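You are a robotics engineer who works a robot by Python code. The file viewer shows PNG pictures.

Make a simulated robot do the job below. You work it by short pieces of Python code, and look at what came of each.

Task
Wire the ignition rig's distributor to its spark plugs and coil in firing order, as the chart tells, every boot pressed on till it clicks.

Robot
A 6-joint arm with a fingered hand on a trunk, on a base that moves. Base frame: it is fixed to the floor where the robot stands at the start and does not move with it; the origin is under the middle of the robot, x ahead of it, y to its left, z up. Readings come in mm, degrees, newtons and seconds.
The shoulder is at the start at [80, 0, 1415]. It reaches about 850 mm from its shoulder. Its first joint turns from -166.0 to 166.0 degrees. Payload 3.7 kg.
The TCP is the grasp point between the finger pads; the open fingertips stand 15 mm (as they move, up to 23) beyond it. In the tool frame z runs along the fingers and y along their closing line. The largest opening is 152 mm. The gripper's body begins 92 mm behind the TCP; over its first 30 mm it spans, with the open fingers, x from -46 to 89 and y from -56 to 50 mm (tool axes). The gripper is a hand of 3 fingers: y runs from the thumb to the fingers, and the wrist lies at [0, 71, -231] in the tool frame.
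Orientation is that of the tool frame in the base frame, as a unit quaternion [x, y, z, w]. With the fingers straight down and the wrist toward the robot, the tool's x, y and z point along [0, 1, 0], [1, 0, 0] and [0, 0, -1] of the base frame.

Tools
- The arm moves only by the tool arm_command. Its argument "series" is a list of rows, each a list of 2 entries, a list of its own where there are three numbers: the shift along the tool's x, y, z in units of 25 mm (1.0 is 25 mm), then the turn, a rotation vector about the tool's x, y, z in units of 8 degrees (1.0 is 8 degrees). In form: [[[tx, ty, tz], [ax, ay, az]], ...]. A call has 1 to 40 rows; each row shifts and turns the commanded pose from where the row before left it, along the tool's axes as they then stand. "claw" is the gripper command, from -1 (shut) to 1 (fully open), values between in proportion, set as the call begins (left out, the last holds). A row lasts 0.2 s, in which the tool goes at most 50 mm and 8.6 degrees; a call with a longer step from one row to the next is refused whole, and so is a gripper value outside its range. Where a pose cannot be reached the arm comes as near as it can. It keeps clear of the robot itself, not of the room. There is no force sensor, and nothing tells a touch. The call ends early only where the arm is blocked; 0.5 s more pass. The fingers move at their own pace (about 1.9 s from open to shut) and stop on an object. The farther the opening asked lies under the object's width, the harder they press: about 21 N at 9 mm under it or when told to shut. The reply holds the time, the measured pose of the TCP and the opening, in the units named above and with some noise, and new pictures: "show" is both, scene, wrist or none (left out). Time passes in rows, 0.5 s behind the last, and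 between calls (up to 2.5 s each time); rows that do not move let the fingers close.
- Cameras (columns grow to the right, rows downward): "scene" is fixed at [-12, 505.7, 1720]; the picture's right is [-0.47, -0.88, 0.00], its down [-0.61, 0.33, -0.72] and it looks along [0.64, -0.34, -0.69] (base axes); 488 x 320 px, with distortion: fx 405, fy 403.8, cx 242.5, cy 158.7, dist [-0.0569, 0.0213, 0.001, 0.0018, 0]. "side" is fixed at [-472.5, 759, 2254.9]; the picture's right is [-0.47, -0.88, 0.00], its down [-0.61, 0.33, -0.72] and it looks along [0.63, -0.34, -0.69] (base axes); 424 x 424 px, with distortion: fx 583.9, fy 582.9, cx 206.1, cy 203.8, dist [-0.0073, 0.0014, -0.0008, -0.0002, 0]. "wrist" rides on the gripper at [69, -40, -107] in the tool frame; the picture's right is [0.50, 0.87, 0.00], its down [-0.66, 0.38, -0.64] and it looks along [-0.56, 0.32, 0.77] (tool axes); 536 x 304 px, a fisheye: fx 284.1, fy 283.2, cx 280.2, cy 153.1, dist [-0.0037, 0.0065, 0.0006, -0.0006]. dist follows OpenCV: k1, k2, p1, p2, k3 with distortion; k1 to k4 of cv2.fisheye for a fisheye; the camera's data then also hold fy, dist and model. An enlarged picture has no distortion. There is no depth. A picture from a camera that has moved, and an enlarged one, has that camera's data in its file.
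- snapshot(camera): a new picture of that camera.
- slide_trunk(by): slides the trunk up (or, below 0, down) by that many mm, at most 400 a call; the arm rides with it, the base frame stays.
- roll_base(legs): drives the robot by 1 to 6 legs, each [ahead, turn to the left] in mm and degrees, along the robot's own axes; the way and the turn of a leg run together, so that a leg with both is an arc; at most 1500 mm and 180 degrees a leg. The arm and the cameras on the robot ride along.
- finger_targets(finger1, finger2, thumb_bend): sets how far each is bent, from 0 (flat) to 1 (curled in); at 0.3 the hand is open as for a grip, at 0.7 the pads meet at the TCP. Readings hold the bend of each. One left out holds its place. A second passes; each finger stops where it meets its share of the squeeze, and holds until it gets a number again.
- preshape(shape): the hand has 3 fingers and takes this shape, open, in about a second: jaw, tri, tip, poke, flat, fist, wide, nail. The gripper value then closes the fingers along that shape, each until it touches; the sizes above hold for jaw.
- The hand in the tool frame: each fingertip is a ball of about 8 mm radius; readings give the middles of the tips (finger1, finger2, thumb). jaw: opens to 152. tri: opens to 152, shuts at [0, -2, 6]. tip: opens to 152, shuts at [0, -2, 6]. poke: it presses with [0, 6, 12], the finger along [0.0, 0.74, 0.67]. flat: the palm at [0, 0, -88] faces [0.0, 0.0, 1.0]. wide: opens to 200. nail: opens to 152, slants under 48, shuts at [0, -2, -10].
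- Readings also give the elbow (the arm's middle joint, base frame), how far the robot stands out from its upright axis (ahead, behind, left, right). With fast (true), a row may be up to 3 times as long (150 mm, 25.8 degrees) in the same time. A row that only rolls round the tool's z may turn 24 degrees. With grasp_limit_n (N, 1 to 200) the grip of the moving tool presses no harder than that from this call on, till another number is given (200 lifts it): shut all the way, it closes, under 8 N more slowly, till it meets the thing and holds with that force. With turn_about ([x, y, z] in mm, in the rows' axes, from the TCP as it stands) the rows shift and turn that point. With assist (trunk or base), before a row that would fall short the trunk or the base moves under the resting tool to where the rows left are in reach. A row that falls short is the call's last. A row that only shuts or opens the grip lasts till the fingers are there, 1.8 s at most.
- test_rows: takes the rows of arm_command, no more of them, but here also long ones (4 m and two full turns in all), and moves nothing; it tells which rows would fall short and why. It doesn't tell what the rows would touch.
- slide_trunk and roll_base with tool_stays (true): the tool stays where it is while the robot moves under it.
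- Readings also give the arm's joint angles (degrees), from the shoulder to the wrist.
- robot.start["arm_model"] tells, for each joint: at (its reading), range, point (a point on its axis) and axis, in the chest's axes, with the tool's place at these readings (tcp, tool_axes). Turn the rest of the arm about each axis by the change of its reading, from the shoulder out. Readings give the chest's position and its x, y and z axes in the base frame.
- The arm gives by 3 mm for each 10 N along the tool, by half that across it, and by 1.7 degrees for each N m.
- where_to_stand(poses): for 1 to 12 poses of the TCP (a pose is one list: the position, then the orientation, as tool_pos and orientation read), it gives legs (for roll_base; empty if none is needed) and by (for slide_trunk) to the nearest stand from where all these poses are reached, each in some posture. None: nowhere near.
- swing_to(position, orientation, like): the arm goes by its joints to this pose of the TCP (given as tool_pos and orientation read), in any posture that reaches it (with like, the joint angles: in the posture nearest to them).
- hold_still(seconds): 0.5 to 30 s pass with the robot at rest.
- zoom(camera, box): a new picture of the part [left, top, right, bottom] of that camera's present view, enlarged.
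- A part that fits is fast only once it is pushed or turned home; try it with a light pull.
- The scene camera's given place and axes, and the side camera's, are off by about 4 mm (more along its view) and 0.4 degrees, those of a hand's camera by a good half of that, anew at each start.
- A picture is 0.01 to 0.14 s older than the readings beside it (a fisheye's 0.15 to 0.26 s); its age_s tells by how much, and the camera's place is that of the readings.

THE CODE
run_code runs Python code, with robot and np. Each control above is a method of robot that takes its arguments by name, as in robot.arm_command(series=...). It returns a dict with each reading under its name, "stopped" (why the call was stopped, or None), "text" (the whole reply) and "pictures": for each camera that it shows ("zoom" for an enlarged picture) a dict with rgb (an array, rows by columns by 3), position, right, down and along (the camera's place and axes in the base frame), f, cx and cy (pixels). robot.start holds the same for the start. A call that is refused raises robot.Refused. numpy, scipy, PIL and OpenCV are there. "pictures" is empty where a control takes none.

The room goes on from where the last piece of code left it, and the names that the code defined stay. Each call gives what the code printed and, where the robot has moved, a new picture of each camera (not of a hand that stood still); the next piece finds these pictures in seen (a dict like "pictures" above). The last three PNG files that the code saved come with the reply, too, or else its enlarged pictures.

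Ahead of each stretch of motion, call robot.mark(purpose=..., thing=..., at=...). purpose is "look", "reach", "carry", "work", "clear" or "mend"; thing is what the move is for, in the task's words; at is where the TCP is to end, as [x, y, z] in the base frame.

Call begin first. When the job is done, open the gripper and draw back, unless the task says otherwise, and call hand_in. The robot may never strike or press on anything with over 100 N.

Request:
begin()

```text
The code runs in /workdir/runs/start0.
time_s: 0.0
tool_pos: [520.1, -297.5, 1039.2]
orientation: [0.707, 0.708, 0.0, 0.002]
gripper_width: 151.9
shape: jaw
bend: [0.3, 0.3, 0.3]
fingertips: [[72.6, 43.2, 6.3], [-73.4, 41.5, 6.5], [-0.1, -83.8, 5.3]]
joint angles: [30.3, 72.6, 0.0, 8.4, -21.0, -115.2, -33.4]
elbow: [368.2, -170.4, 1344.3]
trunk travel left (down, up): [-775.0, 65.0]
robot x, y, heading: [-0.8, -2.5, -0.0]
stands out: [650.0, 268.0, 304.0, 383.0]
chest position: [-0.2, -0.9, 1413.6]
chest axes: [[1.0, 0.0, 0.0], [0.0, 1.0, 0.0001], [0.0, -0.0001, 1.0]]
at 0 s; pictures: scene, wrist, side
```

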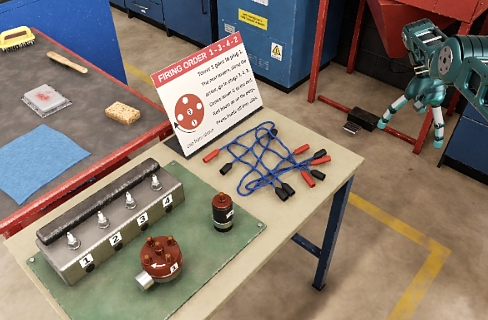

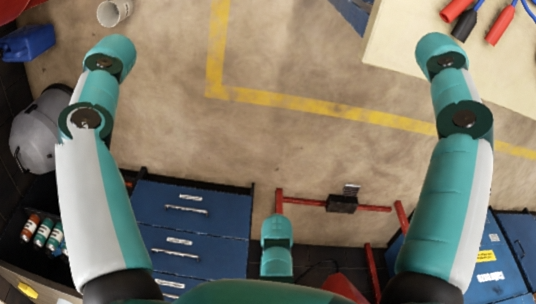

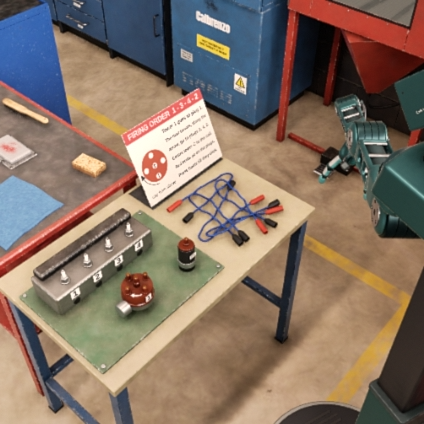

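```python
import json
from PIL import Image
print({k:(v if k not in('pictures','text') else '...') for k,v in robot.start.items()})
for k,v in robot.start['pictures'].items():
    print(k,{a:(b if a!='rgb' else b.shape) for a,b in v.items()})
def save(p,name):
    Image.fromarray(np.asarray(p['rgb']).astype(np.uint8)).save(name)
z=robot.zoom(camera='scene',box=[145,25,270,165]); print(z['text']); save(z['pictures']['zoom'],'a.png')
z=robot.zoom(camera='scene',box=[195,110,345,210]); save(z['pictures']['zoom'],'b.png')
z=robot.zoom(camera='scene',box=[120,220,200,300]); save(z['pictures']['zoom'],'c.png')
print({a:(b if a!='rgb' else b.shape) for a,b in z['pictures']['zoom'].items()})
```

```text
{'stopped': None, 'text': '...', 'time_s': 0.0, 'tool_pos': [520.1, -297.5, 1039.2], 'orientation': [0.707, 0.708, 0.0, 0.002], 'gripper_width': 151.9, 'shape': 'jaw', 'bend': [0.3, 0.3, 0.3], 'fingertips': [[72.6, 43.2, 6.3], [-73.4, 41.5, 6.5], [-0.1, -83.8, 5.3]], 'joint angles': [30.3, 72.6, 0.0, 8.4, -21.0, -115.2, -33.4], 'elbow': [368.2, -170.4, 1344.3], 'trunk travel left (down, up)': [-775.0, 65.0], 'robot x, y, heading': [-0.8, -2.5, -0.0], 'stands out': [650.0, 268.0, 304.0, 383.0], 'chest position': [-0.2, -0.9, 1413.6], 'chest axes': [[1.0, 0.0, 0.0], [0.0, 1.0, 0.0001], [0.0, -0.0001, 1.0]], 'pictures': '...', 'arm_model': {'at': [30.29, 72.6, 0.0, 8.42, -21.01, -115.17, -33.42], 'range': [[-164.0, 164.0], [-66.0, 124.0], [0.0, 0.0], [2.0, 147.0], [-164.0, 164.0], [-115.0, 55.0], [-172.0, 172.0]], 'point': [[79.9, 0.2, 98.3], [79.9, 0.2, 0.1], [164.3, -49.1, -30.6], [370.2, -169.4, -68.5], [436.9, -208.4, -116.2], [588.7, -297.1, -144.0], [543.9, -297.2, -197.8]], 'axis': [[0.0, -0.0001, -1.0], [-0.5044, -0.8635, 0.0001], [0.0, 0.0, 0.0], [-0.5044, -0.8635, 0.0001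], [0.8529, -0.4983, -0.156], [-0.4226, -0.8343, 0.3542], [-0.6402, -0.0018, -0.7682]], 'slides': [False, False, False, False, False, False, False], 'tcp': [518.8, -297.5, -374.8], 'tool_axes': [[-0.0007, 1.0, -0.0018], [1.0, 0.0007, 0.0034], [0.0034, -0.0018, -1.0]]}}
scene {'position': array([ -12. ,  505.7, 1720. ]), 'right': array([-0.4689, -0.8833,  0.    ]), 'down': array([-0.6124,  0.3251, -0.7206]), 'along': array([ 0.6365, -0.3379, -0.6933]), 'f': 405.0, 'cx': 242.5, 'cy': 158.7, 'fy': 403.8, 'dist': array([-0.0569,  0.0213,  0.001 ,  0.0018,  0.    ]), 'model': 'radial', 'age_s': 0.054, 'rgb': (320, 488, 3)}
wrist {'position': array([ 479.7, -227.7, 1145.9]), 'right': array([0.8655, 0.5009, 0.0028]), 'down': array([ 0.3809, -0.6616,  0.646 ]), 'along': array([ 0.3253, -0.5581, -0.7633]), 'f': 284.1, 'cx': 280.2, 'cy': 153.1, 'fy': 283.2, 'dist': array([-0.0037,  0.0065,  0.0006, -0.0006]), 'model': 'fisheye', 'age_s': 0.205, 'rgb': (304, 536, 3)}
side {'position': array([-472.5,  759. , 2254.9]), 'right': array([-0.4747, -0.8802,  0.    ]), 'down': array([-0.6111,  0.3296, -0.7197]), 'along': array([ 0.6334, -0.3416, -0.6943]), 'f': 583.9, 'cx': 206.1, 'cy': 203.8, 'fy': 582.9, 'dist': array([-0.0073,  0.0014, -0.0008, -0.0002,  0.    ]), 'model': 'radial', 'age_s': 0.054, 'rgb': (424, 424, 3)}
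2.26 times; it has an f, cx and cy of its own
{'position': array([ -12. ,  505.7, 1720. ]), 'right': array([-0.4689, -0.8833,  0.    ]), 'down': array([-0.6124,  0.3251, -0.7206]), 'along': array([ 0.6365, -0.3379, -0.6933]), 'f': 1590.7, 'cx': 571.4, 'cy': -241.9, 'age_s': 0.054, 'rgb': (321, 488, 3)}
at 0 s; pictures: a.png, b.png, c.png
```

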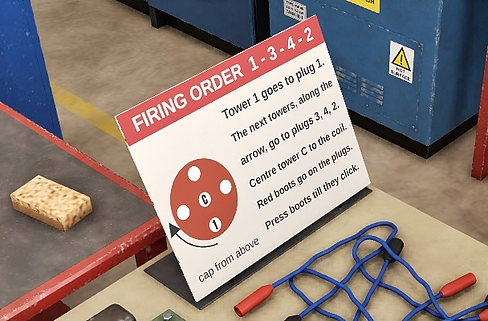

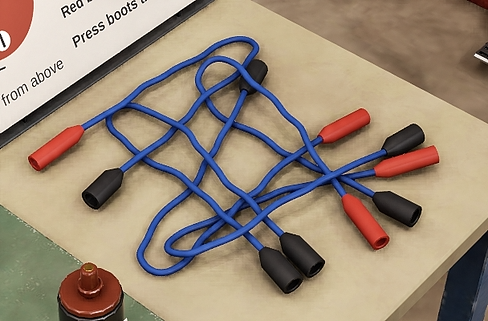

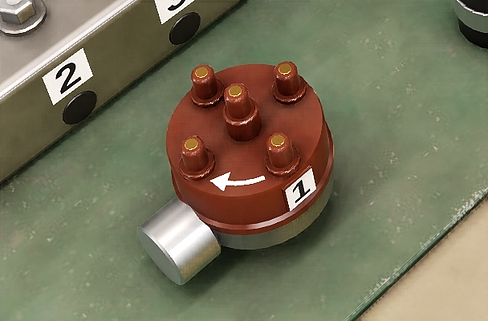

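```python
import cv2
def zm(cam,box,name=None,scale=2):
    z=robot.zoom(camera=cam,box=box)['pictures']['zoom']
    if name:
        im=Image.fromarray(np.asarray(z['rgb']).astype(np.uint8))
        im=im.resize((im.width*scale,im.height*scale),Image.LANCZOS); im.save(name)
    return z
za=zm('scene',[200,115,335,205],'a.png')
zb=zm('scene',[25,150,195,290],'b.png')
zc=zm('side',[160,165,290,255],'c.png')
for z in (za,zb,zc): print({a:(b if a!='rgb' else b.shape) for a,b in z.items()})
```

```text
{'position': array([ -12. ,  505.7, 1720. ]), 'right': array([-0.4689, -0.8833,  0.    ]), 'down': array([-0.6124,  0.3251, -0.7206]), 'along': array([ 0.6365, -0.3379, -0.6933]), 'f': 1436.3, 'cx': 155.1, 'cy': 156.0, 'age_s': 0.054, 'rgb': (321, 488, 3)}
{'position': array([ -12. ,  505.7, 1720. ]), 'right': array([-0.4689, -0.8833,  0.    ]), 'down': array([-0.6124,  0.3251, -0.7206]), 'along': array([ 0.6365, -0.3379, -0.6933]), 'f': 906.7, 'cx': 546.3, 'cy': 20.1, 'age_s': 0.054, 'rgb': (321, 488, 3)}
{'position': array([-472.5,  759. , 2254.9]), 'right': array([-0.4747, -0.8802,  0.    ]), 'down': array([-0.6111,  0.3296, -0.7197]), 'along': array([ 0.6334, -0.3416, -0.6943]), 'f': 1904.4, 'cx': 150.1, 'cy': 191.7, 'age_s': 0.054, 'rgb': (424, 424, 3)}
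at 0 s; pictures: a.png, b.png, c.png
```

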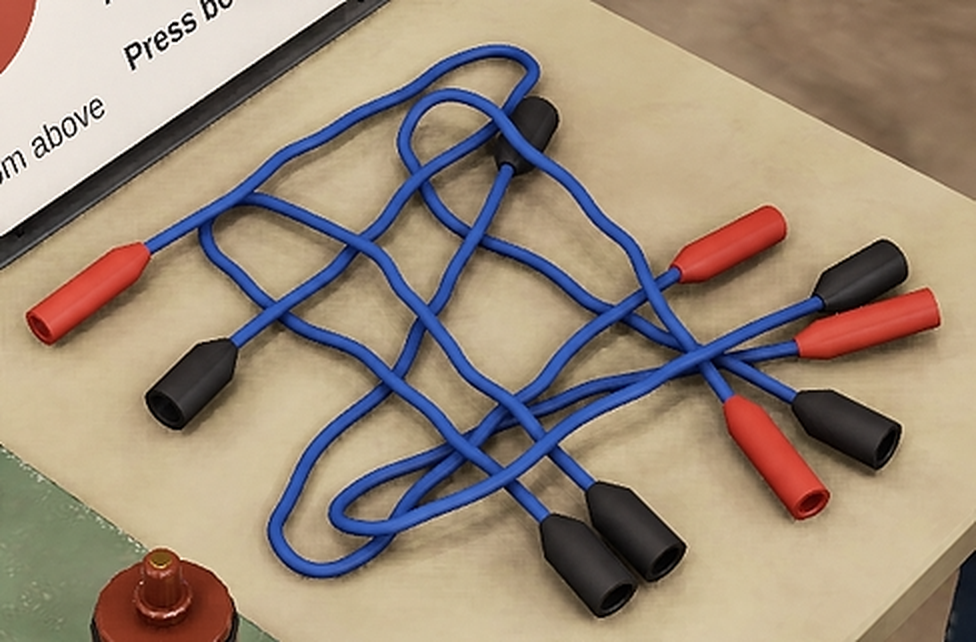

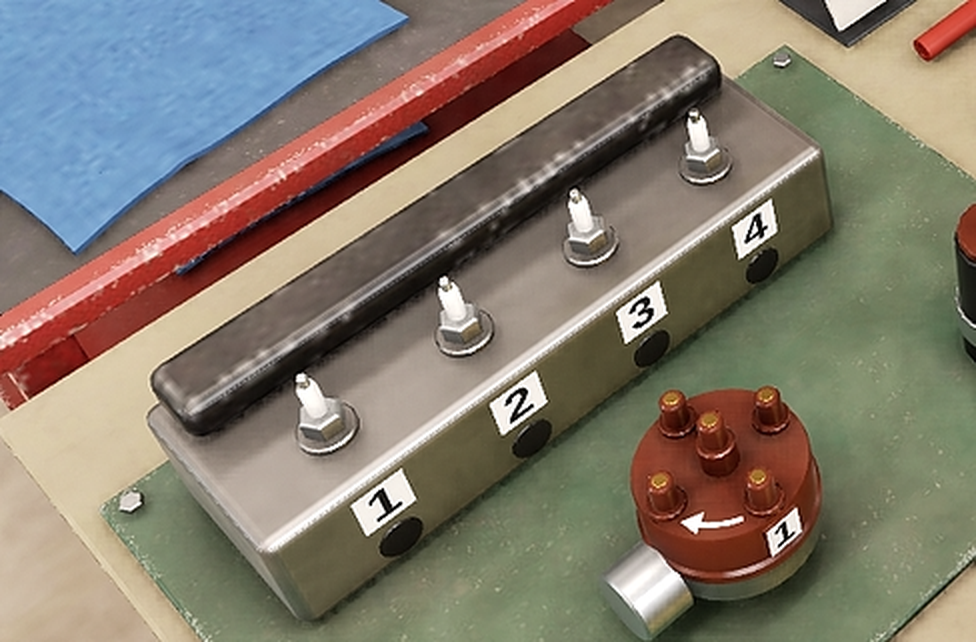

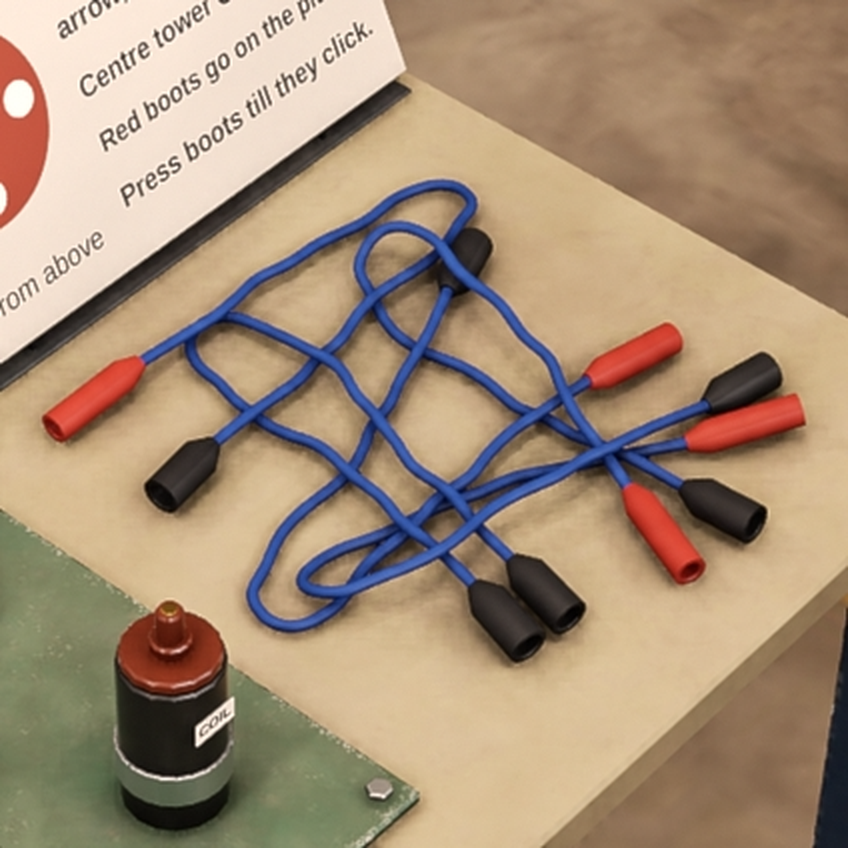

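```python
zw=zm('wrist',[340,0,536,110],'a.png')
print({a:(b if a!='rgb' else b.shape) for a,b in zw.items()})
zs=zm('scene',[285,135,375,195],'b.png')
print({a:(b if a!='rgb' else b.shape) for a,b in zs.items()})
zh=zm('scene',[360,10,488,160],'c.png')
print({a:(b if a!='rgb' else b.shape) for a,b in zh.items()})
```

```text
{'position': array([ 479.7, -227.7, 1145.9]), 'right': array([0.8655, 0.5009, 0.0028]), 'down': array([ 0.3809, -0.6616,  0.646 ]), 'along': array([ 0.3253, -0.5581, -0.7633]), 'f': 423.2, 'cx': -91.4, 'cy': 489.1, 'age_s': 0.205, 'rgb': (536, 536, 3)}
{'position': array([ -12. ,  505.7, 1720. ]), 'right': array([-0.4689, -0.8833,  0.    ]), 'down': array([-0.6124,  0.3251, -0.7206]), 'along': array([ 0.6365, -0.3379, -0.6933]), 'f': 2149.4, 'cx': -222.1, 'cy': 126.9, 'age_s': 0.054, 'rgb': (321, 488, 3)}
{'position': array([ -12. ,  505.7, 1720. ]), 'right': array([-0.4689, -0.8833,  0.    ]), 'down': array([-0.6124,  0.3251, -0.7206]), 'along': array([ 0.6365, -0.3379, -0.6933]), 'f': 844.1, 'cx': -42.2, 'cy': 318.3, 'age_s': 0.054, 'rgb': (321, 488, 3)}
at 0 s; pictures: a.png, b.png, c.png
```

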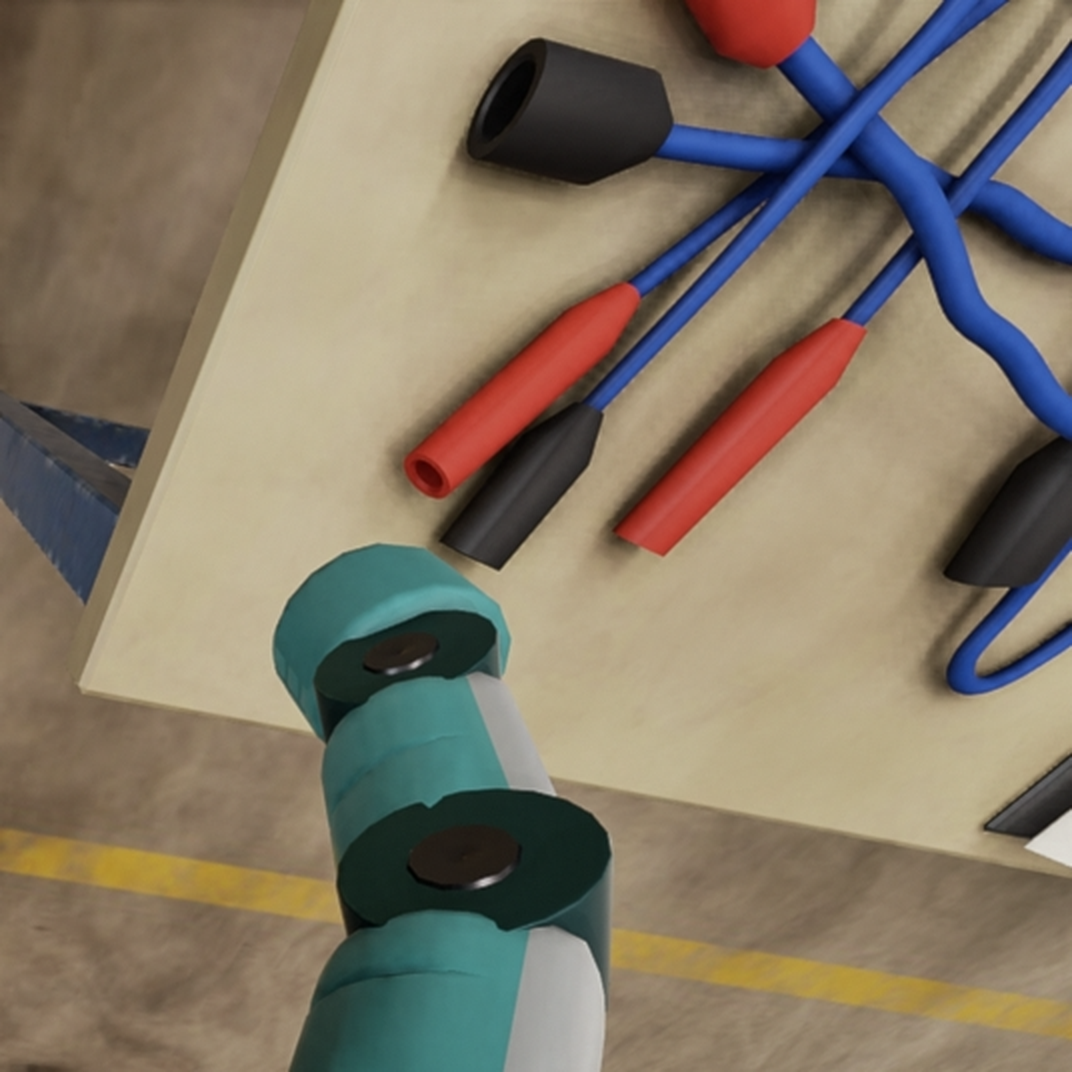

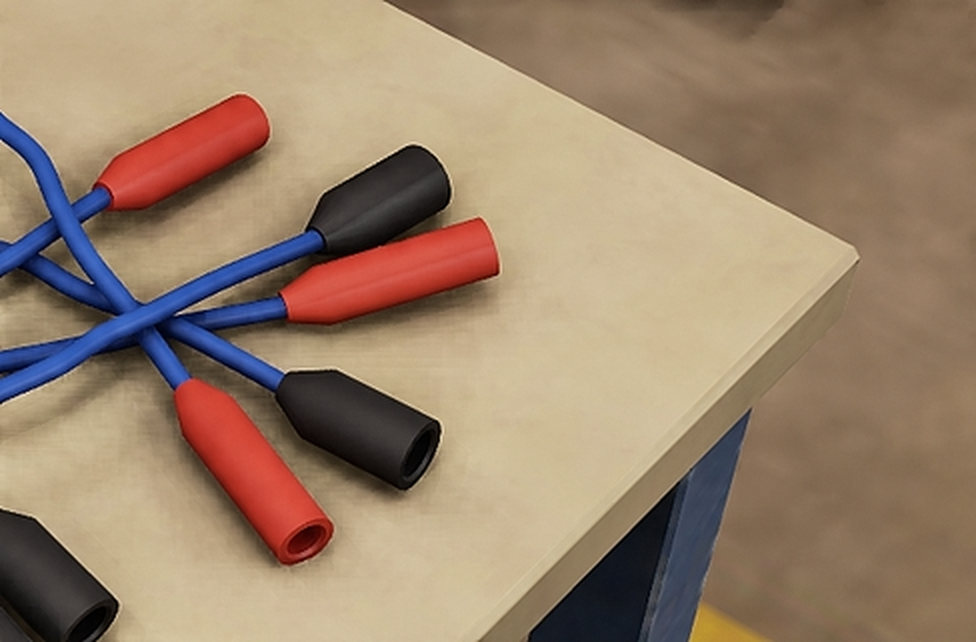

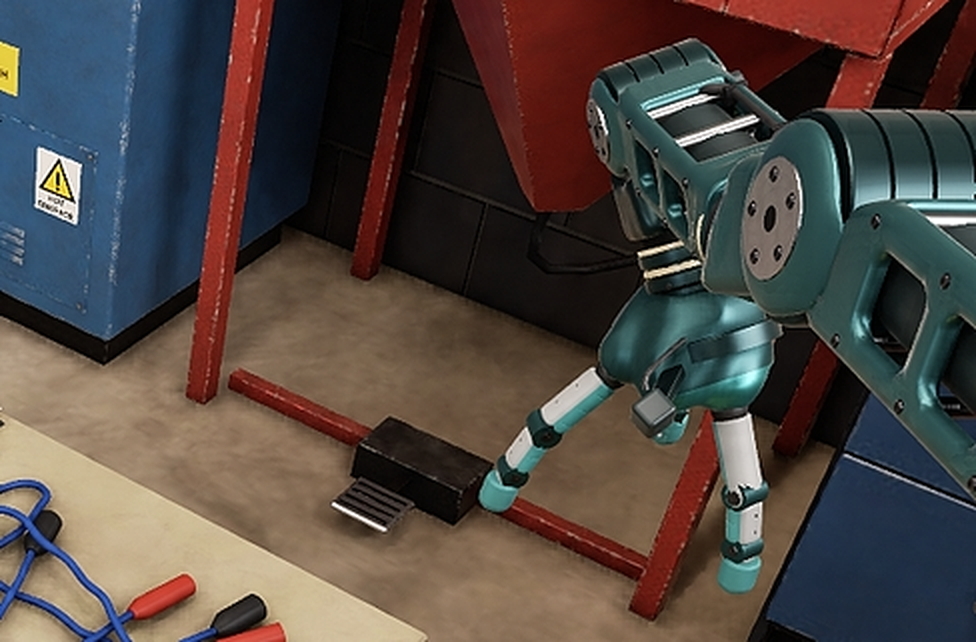

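```python
from scipy.spatial.transform import Rotation as Rot
from scipy.optimize import least_squares
np.set_printoptions(precision=1,suppress=True,linewidth=160)
def ray(p,u,v,s=2):
    # u,v in the displayed picture scaled by s (zoom pictures: no distortion)
    u=(u+0.5)/s-0.5; v=(v+0.5)/s-0.5
    d=p['right']*(u-p['cx'])/p['f']+p['down']*(v-p['cy'])/p['f']+p['along']
    return np.array(p['position'],float),d/np.linalg.norm(d)
def tri(*rays):
    A=np.zeros((3,3));b=np.zeros(3)
    for o,d in rays:
        M=np.eye(3)-np.outer(d,d);A+=M;b+=M@o
    x=np.linalg.solve(A,b)
    return x,[round(float(np.linalg.norm((x-o)-d*((x-o)@d))),2) for o,d in rays]
def onz(r,z):
    o,d=r; return o+d*(z-o[2])/d[2]
def proj(p,X,s=2):
    d=np.asarray(X,float)-p['position']; w=d@p['along']
    u=d@p['right']/w*p['f']+p['cx']; v=d@p['down']/w*p['f']+p['cy']
    return np.stack([(u+0.5)*s-0.5,(v+0.5)*s-0.5],-1)
for n,a,b in [('corner',(84,686),(856,252)),('blk mouth',(505,100),(421,453)),('blk neck',(665,140),(282,383)),('red_e neck',(634,291),(286,307)),('blk_e neck',(594,405),(317,241)),('red_c neck',(853,323),(103,197)),('red_e mouth',(426,474),(490,247))]:
    print(n,tri(ray(zw,*a),ray(zs,*b)))
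```

```text
corner (array([ 636. , -285.7,  813.8]), [0.55, 0.55])
blk mouth (array([ 619.6, -109. ,  827.8]), [0.58, 0.58])
blk neck (array([663.9, -91.5, 826.1]), [1.52, 1.52])
red_e neck (array([ 691. , -112.3,  823.9]), [1.46, 1.46])
blk_e neck (array([ 707.5, -134.9,  826.7]), [1.21, 1.21])
red_c neck (array([750.6, -86.1, 830.6]), [1.16, 1.16])
red_e mouth (array([ 675.5, -174.2,  832.9]), [0.69, 0.69])
at 0 s; pictures: none, as the robot has not moved
```

```python
zd=zm('scene',[122,230,203,295],'a.png')
zco=zm('scene',[185,185,266,240],'b.png')
zp=zm('scene',[40,205,130,290],'c.png')
for z in (zd,zco,zp): print({a:(b if a!='rgb' else b.shape) for a,b in z.items() if a in('f','cx','cy')})
```

```text
{'f': 1954.8, 'cx': 634.2, 'cy': -346.2}
{'f': 2344.0, 'cx': 342.9, 'cy': -152.6}
{'f': 1487.1, 'cx': 831.3, 'cy': -171.5}
at 0 s; pictures: a.png, b.png, c.png
```

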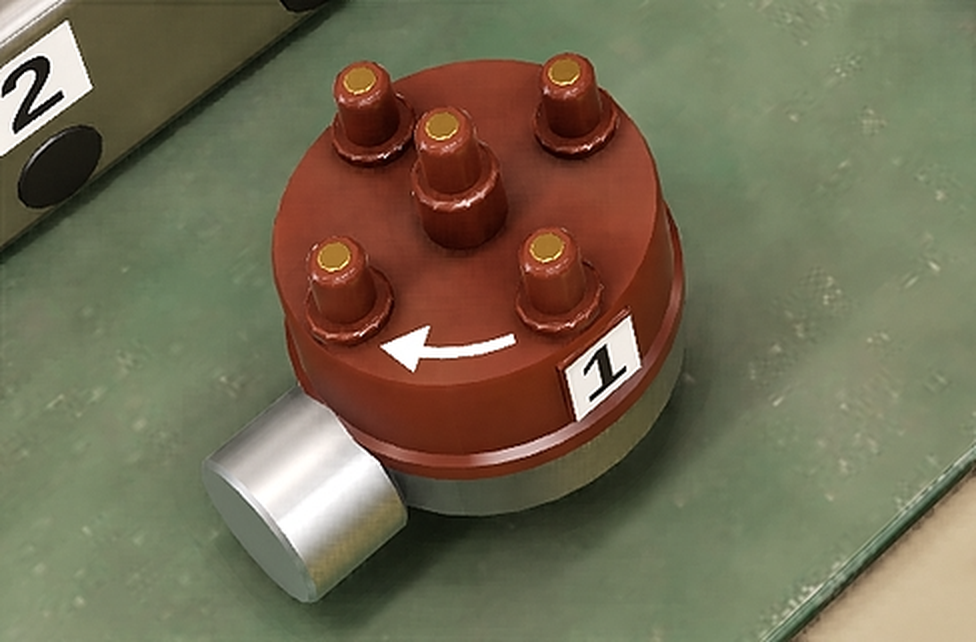

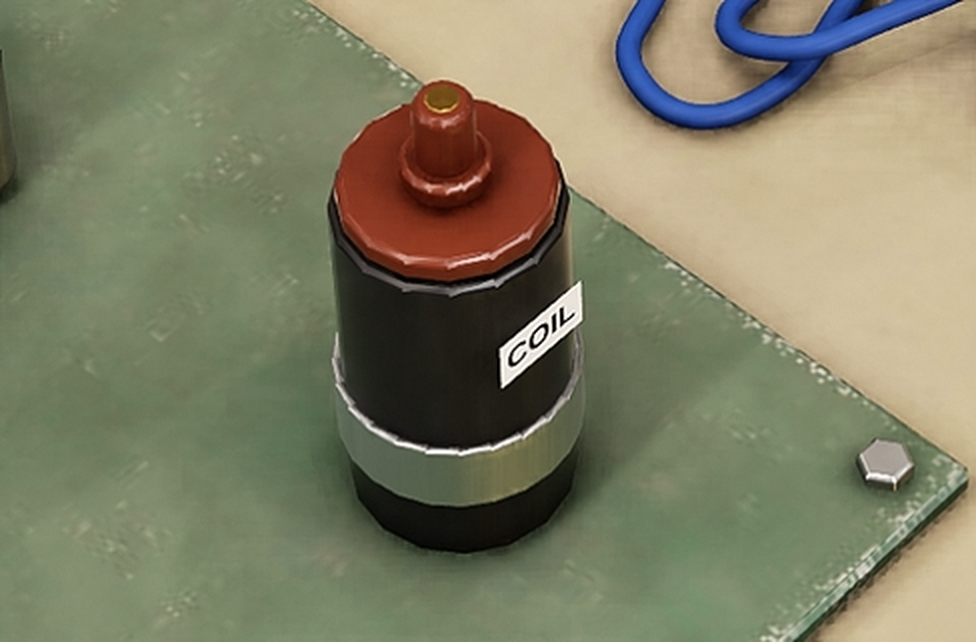

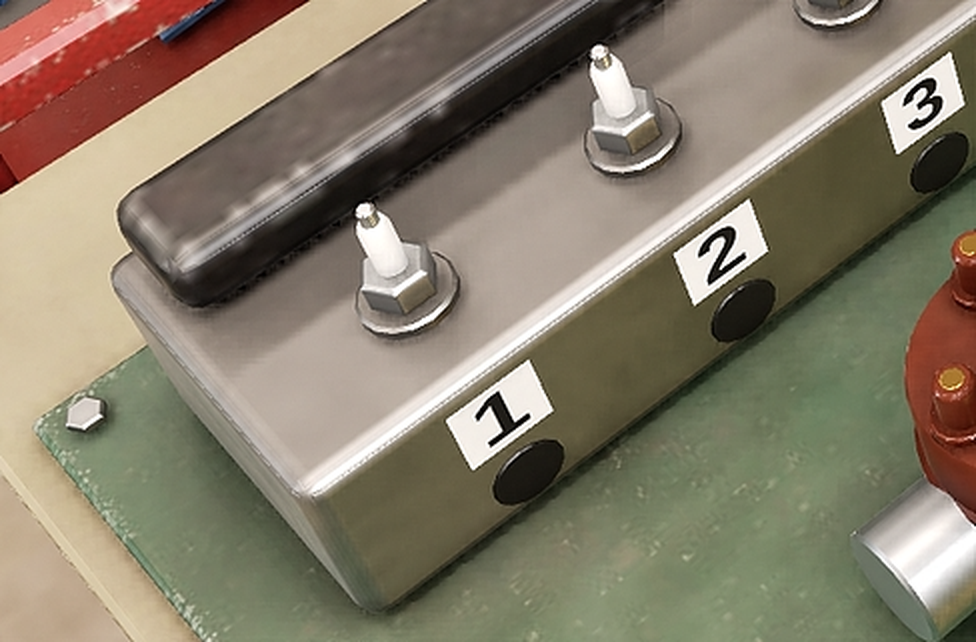

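```python
sd=zm('side',[102,255,173,326],'a.png')
sco=zm('side',[150,215,221,286],'b.png')
sp=zm('side',[30,205,160,335],'c.png')
for z in (sd,sco,sp): print({a:(b if a!='rgb' else b.shape) for a,b in z.items() if a in('f','cx','cy')})
```

```text
{'f': 3474.5, 'cx': 620.3, 'cy': -305.4}
{'f': 3478.6, 'cx': 334.8, 'cy': -67.1}
{'f': 1897.0, 'cx': 573.2, 'cy': -4.0}
at 0 s; pictures: a.png, b.png, c.png
```

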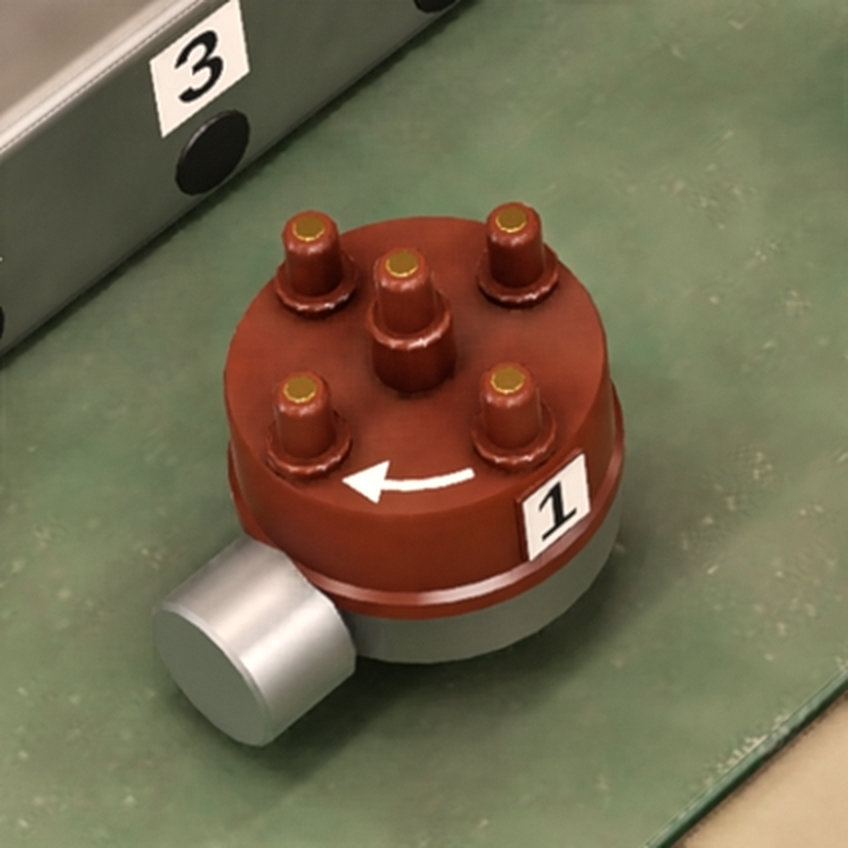

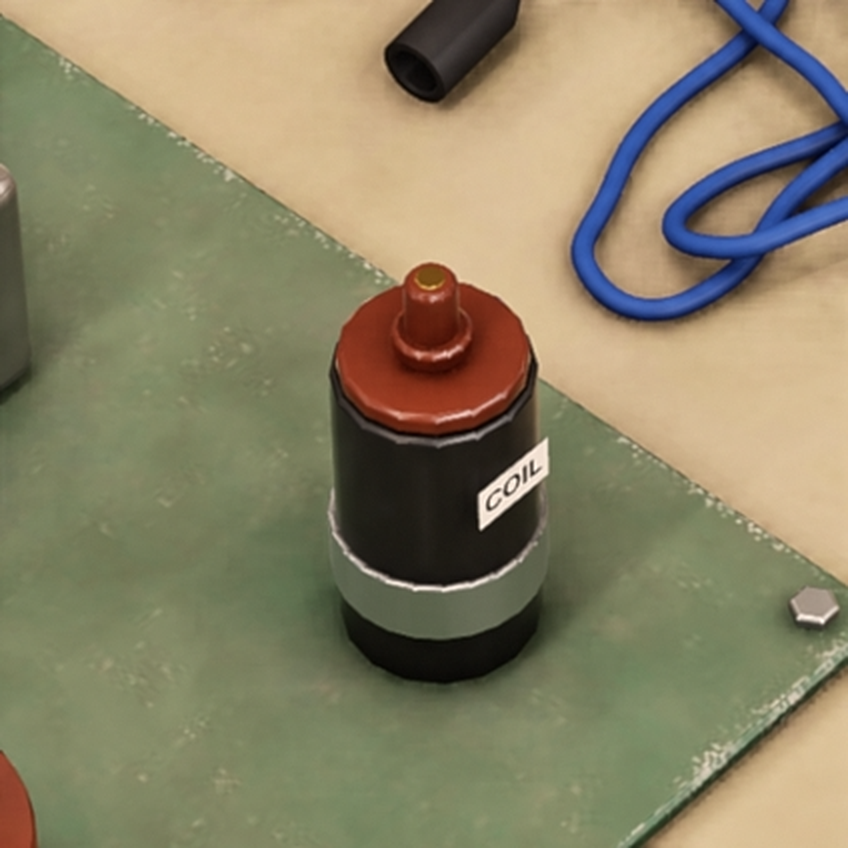

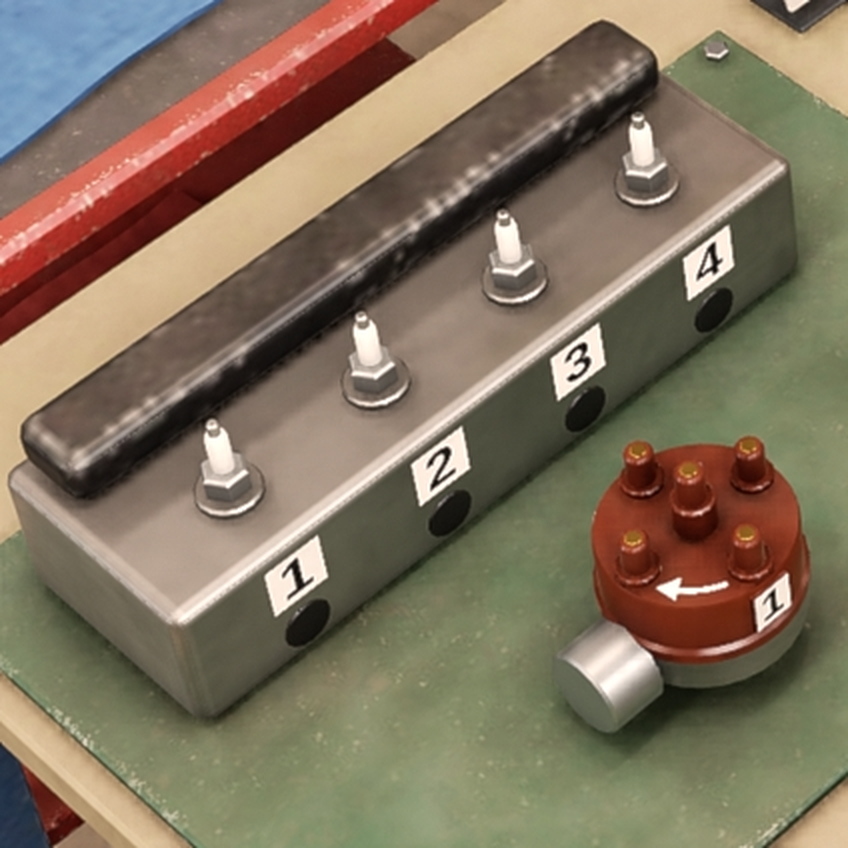

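```python
OBS={} # name -> list of (camname, pic,u,v)
def add(n,cam,p,u,v,s=2): OBS.setdefault(n,[]).append((cam,{k:p[k] for k in('position','right','down','along','f','cx','cy')},u,v,s))
for n,a,b in [('T1',(546,247),(506,379)),('T3',(333,257),(299,389)),('T4',(358,80),(308,228)),('T2',(564,72),(511,218)),('TC',(441,126),(401,263))]:
    add(n,'scene',zd,*a); add(n,'side',sd,*b)
add('coil','scene',zco,441,98); add('coil','side',sco,430,277)
add('boltNR','scene',zco,885,461); add('boltNR','side',sco,814,604)
add('P1','scene',zp,365,209); add('P1','side',sp,211,424)
add('P2','scene',zp,599,51); add('P2','side',sp,361,316)
add('P3','scene',zb,574,192); add('P3','side',sp,503,213)
add('P4','scene',zb,695,113); add('P4','side',sp,638,117)
add('boltFR','scene',zb,782,59); add('boltFR','side',sp,716,49)
for n,o in OBS.items():
    print(n,tri(*[ray(p,u,v,s) for c,p,u,v,s in o]), 'on z=930',onz(ray(*o[0][1:]),930))
# heights by verticals
def vert(rb,zb_,rt):
    b=onz(rb,zb_); o,d=rt; t=((b[:2]-o[:2])@d[:2])/(d[:2]@d[:2]); return b,o+d*t
print('coil',vert(ray(zco,463,468),820,ray(zco,441,98)))
b,t=vert(ray(zp,372,608),820,ray(zp,312,493)); print('block',b,t)
print('plug1',vert(ray(zp,408,292),t[2],ray(zp,365,209)))
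print('plug2',vert(ray(zp,633,134),t[2],ray(zp,599,51)))
S=robot.start['pictures']['scene']
def rayraw(p,u,v):
    K=np.array([[p['f'],0,p['cx']],[0,p['fy'],p['cy']],[0,0,1]])
    pt=np.array([[[u,v]]],float)
    if p['model']=='fisheye': xy=cv2.fisheye.undistortPoints(pt,K,np.array(p['dist']))[0,0]
    else: xy=cv2.undistortPoints(pt,K,np.array(p['dist']))[0,0]
    d=p['right']*xy[0]+p['down']*xy[1]+p['along']; return np.array(p['position'],float),d/np.linalg.norm(d)
Sd=robot.start['pictures']['side']
for n,uv in [('NR',(314,208)),('NL',(112,391)),('FL',(0,288)),('board NR',(223,267)),('board NL',(103,373)),('board FL',(19,296)),('board FR',(141,211))]: print(n,onz(rayraw(Sd,*uv),815))
for n,uv in [('chartL',(187,159)),('chartR',(263,108)),('chartbackL',(163,142))]: print(n,onz(rayraw(S,*uv),817))
print(vert(rayraw(S,187,157),817,rayraw(S,151,76)))
```

```text
T1 (array([533.1, 416.6, 906.4]), [3.77, 3.77]) on z=930 [513.4 417.7 930. ]
T3 (array([555.8, 462.2, 904.4]), [3.51, 3.51]) on z=930 [534.1 462.4 930. ]
T4 (array([606.7, 439.5, 897.8]), [3.18, 3.18]) on z=930 [578.8 441.5 930. ]
T2 (array([584. , 393.5, 899.3]), [3.68, 3.68]) on z=930 [557.6 396.7 930. ]
TC (array([570.7, 427.8, 916.2]), [3.48, 3.48]) on z=930 [556.8 428.2 930. ]
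coil (array([673.2, 211.4, 874.6]), [3.55, 3.55]) on z=930 [624.5 229.8 930. ]
boltNR (array([519.7, 178.1, 886. ]), [3.7, 3.7]) on z=930 [491.2 191.8 930. ]
P1 (array([692.8, 609.9, 922.8]), [2.57, 2.57]) on z=930 [683.1 608.8 930. ]
P2 (array([728. , 527.1, 916.6]), [2.36, 2.36]) on z=930 [712.5 526.9 930. ]
P3 (array([766.7, 442.8, 907.5]), [1.94, 1.94]) on z=930 [742.6 445.  930. ]
P4 (array([820., 353., 882.]), [1.62, 1.62]) on z=930 [770.3 362.3 930. ]
boltFR (array([1003.2,  244. ,  720.1]), [0.59, 0.59]) on z=930 [789.5 299.2 930. ]
coil (array([606.3, 237.2, 820. ]), array([606.5, 237.6, 952.3]))
block [615.9 651.3 820. ] [616.4 649.2 889.2]
plug1 (array([678.2, 607.9, 889.2]), array([678.2, 608.1, 935.6]))
plug2 (array([707.9, 526.4, 889.2]), array([707.9, 526.7, 935. ]))
NR [ 641.6 -274.2  815. ]
NL [326.  613.5 815. ]
FL [812.7 789.9 815. ]
board NR [559.1 141.3 815. ]
board NL [387.5 615.3 815. ]
board FL [754.5 746.4 815. ]
board FR [917.4 268.8 815. ]
chartL [899.6 224.1 817. ]
chartR [1021.4 -128.8  817. ]
chartbackL [1014.8  264.2  817. ]
(array([908.3, 220.5, 817. ]), array([ 923.7,  286.2, 1133.8]))
at 0 s; pictures: none, as the robot has not moved
```

```python
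z1=zm('scene',[215,118,296,172],'a.png')
z2=zm('scene',[228,150,309,204],'b.png')
z3=zm('wrist',[440,0,536,96],'c.png')
```

```text
at 0 s; pictures: a.png, b.png, c.png
```

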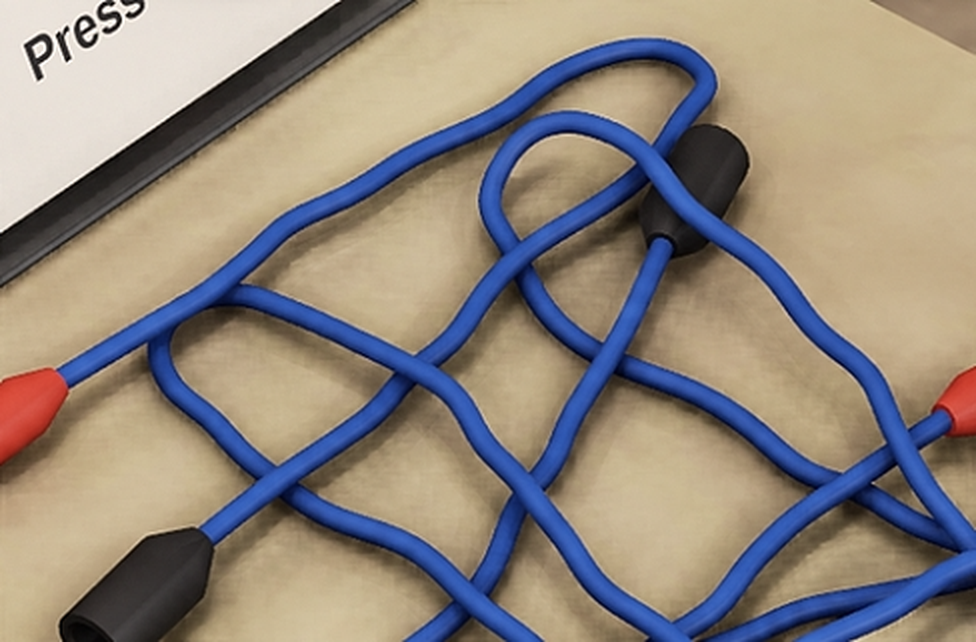

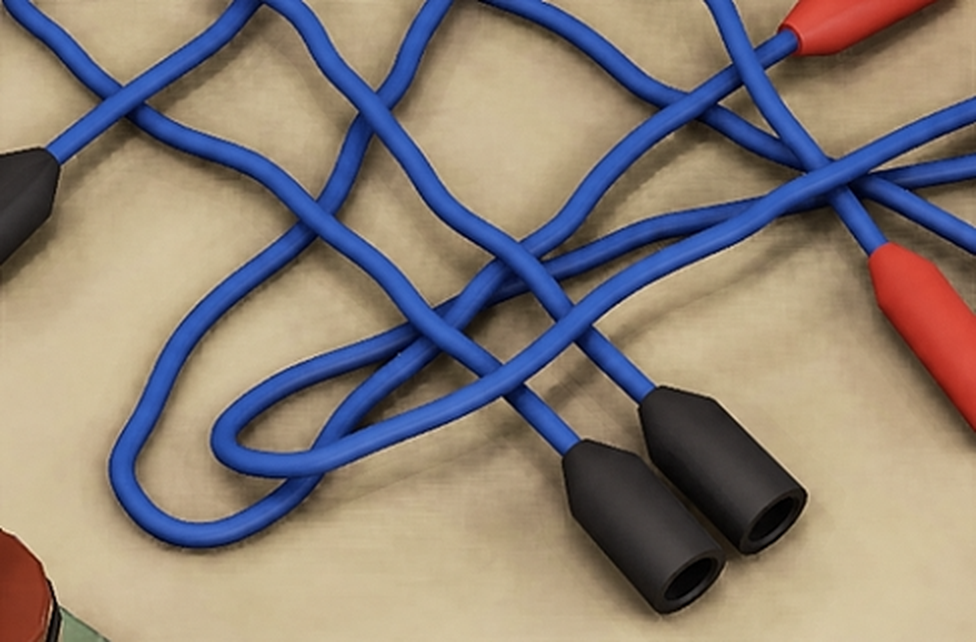

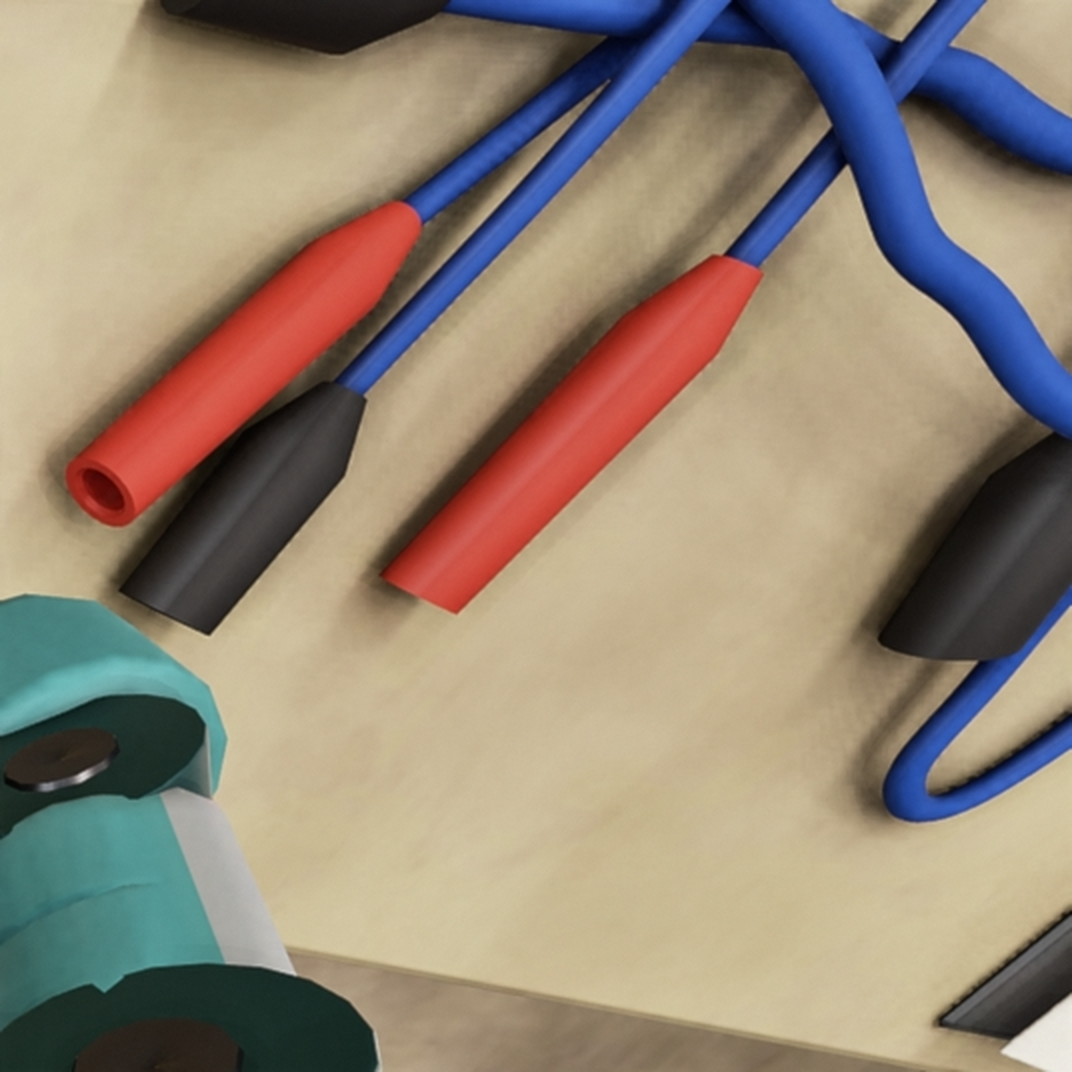

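```python
ZT=815.
paths={'a':[(40,325),(148,247),(240,192),(285,152),(400,92),(450,58),(500,48),(535,70),(505,115),(415,180),(350,250),(280,305),(235,345),(165,410)],
'b':[(615,598),(545,520),(470,450),(360,350),(300,328),(215,255),(208,220),(250,198),(365,245),(420,315),(470,375),(520,410),(592,490),(665,565)],
'c':[(545,108),(510,168),(440,300),(395,378),(320,440),(275,535),(320,572),(375,545),(420,490),(540,385),(595,325),(678,272),(778,220)],
'd':[(810,503),(728,398),(650,290),(630,243),(565,180),(490,105),(440,96),(405,145),(440,215),(530,258),(590,305),(700,350),(797,402),(885,445)],
'e':[(897,258),(820,302),(700,355),(570,420),(510,475),(390,527),(340,515),(365,485),(450,450),(580,392),(700,362),(800,348),(935,306)]}
TH=np.radians(19.6); U=np.array([np.cos(TH),np.sin(TH),0]); V=np.array([-np.sin(TH),np.cos(TH),0]); Z=np.array([0,0,1.])
def uv(p): p=np.asarray(p); return np.stack([p@U,p@V,p[...,2]],-1)
def xy(u,v,z): return U*u+V*v+Z*z
P3={}
for k,pp in paths.items():
    P=np.array([onz(ray(za,*q),ZT+10) for q in pp]); P3[k]=P
    print(k,'cable len',np.linalg.norm(np.diff(P[1:-1],axis=0),axis=1).sum().round(),'ends(uv)',uv(P[0]),uv(P[1]),uv(P[-2]),uv(P[-1]))
AM=robot.start['arm_model']
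IDX=[0,1,3,4,5,6]
AT=np.array(AM['at'])[IDX]; RNG=np.array(AM['range'])[IDX]; PT=np.array(AM['point'])[IDX]; AX=np.array(AM['axis'])[IDX]; AX/=np.linalg.norm(AX,axis=1)[:,None]
TCP0=np.array(AM['tcp']); R0=Rot.from_matrix(np.array(AM['tool_axes']).T).as_matrix()
def rodr(a,t):
    K=np.array([[0,-a[2],a[1]],[a[2],0,-a[0]],[-a[1],a[0],0]]); return np.eye(3)+np.sin(t)*K+(1-np.cos(t))*K@K
def fk(q,full=False):
    R=np.eye(3);t=np.zeros(3);pts=[];axs=[]
    for i in range(6):
        pts.append(R@PT[i]+t); axs.append(R@AX[i])
        Ri=rodr(AX[i],np.radians(q[i]-AT[i])); t=R@(PT[i]-Ri@PT[i])+t; R=R@Ri
    p=R@TCP0+t
    return (p,R@R0,np.array(pts),np.array(axs)) if full else (p,R@R0)
def ik1(p,R,q0,it=60):
    q=np.array(q0,float)
    for _ in range(it):
        pp,RR,pts,axs=fk(q,True)
        e=np.r_[(p-pp)/200,Rot.from_matrix(R@RR.T).as_rotvec()]
        if np.linalg.norm(e)<1e-4: return q,True
        J=np.vstack([np.cross(axs,pp-pts).T/200,axs.T])
        dq=np.linalg.solve(J.T@J+1e-4*np.eye(6),J.T@e); m=np.abs(dq).max()
        if m>0.4: dq*=0.4/m
        q=q+np.degrees(dq)
    return q,False
def wrapq(q): return (q+180)%360-180
def margin(q): return np.minimum(q-RNG[:,0],RNG[:,1]-q).min()
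def chest(x,y,h,z): return np.array([x,y,z]),Rot.from_euler('z',h,degrees=True).as_matrix()
def iks(p,R,ch):
    c,C=ch; pl=C.T@(p-c); Rl=C.T@R
    w=pl+Rl@np.array([0,70,-231.]); j1=-np.degrees(np.arctan2(w[1],w[0]-80))
    out=[]
    for j4,j5,j6 in [(0,-60,0),(0,-60,120),(0,-60,-120),(90,-60,0),(-90,-60,0),(150,-40,0),(0,30,0),(0,30,150)]:
        q,ok=ik1(pl,Rl,[j1,70,70,j4,j5,j6]); q=wrapq(q)
        if ok and q[2]>0 and abs(wrapq(q[0]-j1))<30:
            for qq in (q,wrapq(q*np.array([1,1,1,1,-1,1])+np.array([0,0,0,180,0,180]))):
                if not any(np.abs(qq-o).max()<3 for o in out): out.append(qq)
            break
    return sorted(out,key=lambda q:-margin(q))
for q in ([0,90,0,0,0,0],[0,0,90,0,0,0]): print(q,fk(q,True)[2].round(0).tolist(),fk(q)[0])
print(iks(np.array(robot.start['tool_pos']),Rot.from_quat(robot.start['orientation']).as_matrix(),chest(0,-1,0,1413.6)))
```

```text
a cable len 493.0 ends(uv) [ 870.  -118.5  825. ] [ 870.7 -187.7  825. ] [ 796.8 -168.1  825. ] [ 791.6 -118.4  825. ]
b cable len 511.0 ends(uv) [ 581.4 -166.   825. ] [ 629.4 -179.9  825. ] [ 625.5 -206.5  825. ] [ 577.2 -193.9  825. ]
c cable len 533.0 ends(uv) [ 798.7 -388.5  825. ] [ 783.  -342.8  825. ] [ 680.4 -338.8  825. ] [ 667.6 -398.5  825. ]
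d cable len 536.0 ends(uv) [ 553.2 -262.5  825. ] [ 615.5 -289.2  825. ] [ 591.9 -307.5  825. ] [ 549.  -311.9  825. ]
e cable len 496.0 ends(uv) [ 612.  -414.1  825. ] [ 621.1 -366.2  825. ] [ 610.5 -335.9  825. ] [ 581.4 -399.   825. ]
[0, 90, 0, 0, 0, 0] [[80.0, 0.0, 98.0], [80.0, 0.0, 0.0], [421.0, 0.0, 35.0], [505.0, 0.0, 0.0], [683.0, 0.0, 0.0], [753.0, 0.0, 0.0]] [905.    0.2  94.1]
[0, 0, 90, 0, 0, 0] [[80.0, 0.0, 98.0], [80.0, 0.0, 0.0], [115.0, 0.0, -341.0], [199.0, 0.0, -376.0], [377.0, 0.0, -376.0], [447.0, 0.0, -376.0]] [ 598.8    0.2 -282.3]
[array([  30.1,   69.4,   15.8,  -21.8, -119.2,  -35. ]), array([ 30.1,  69.4,  15.8, 158.2, 119.2, 145. ])]
at 0 s; pictures: none, as the robot has not moved
```

```python
z1=zm('side',[200,200,424,424],'a.png')
z2=zm('side',[290,70,424,250],'b.png')
z3=zm('wrist',[0,0,536,304],'c.png')
```

```text
at 0 s; pictures: a.png, b.png, c.png
```

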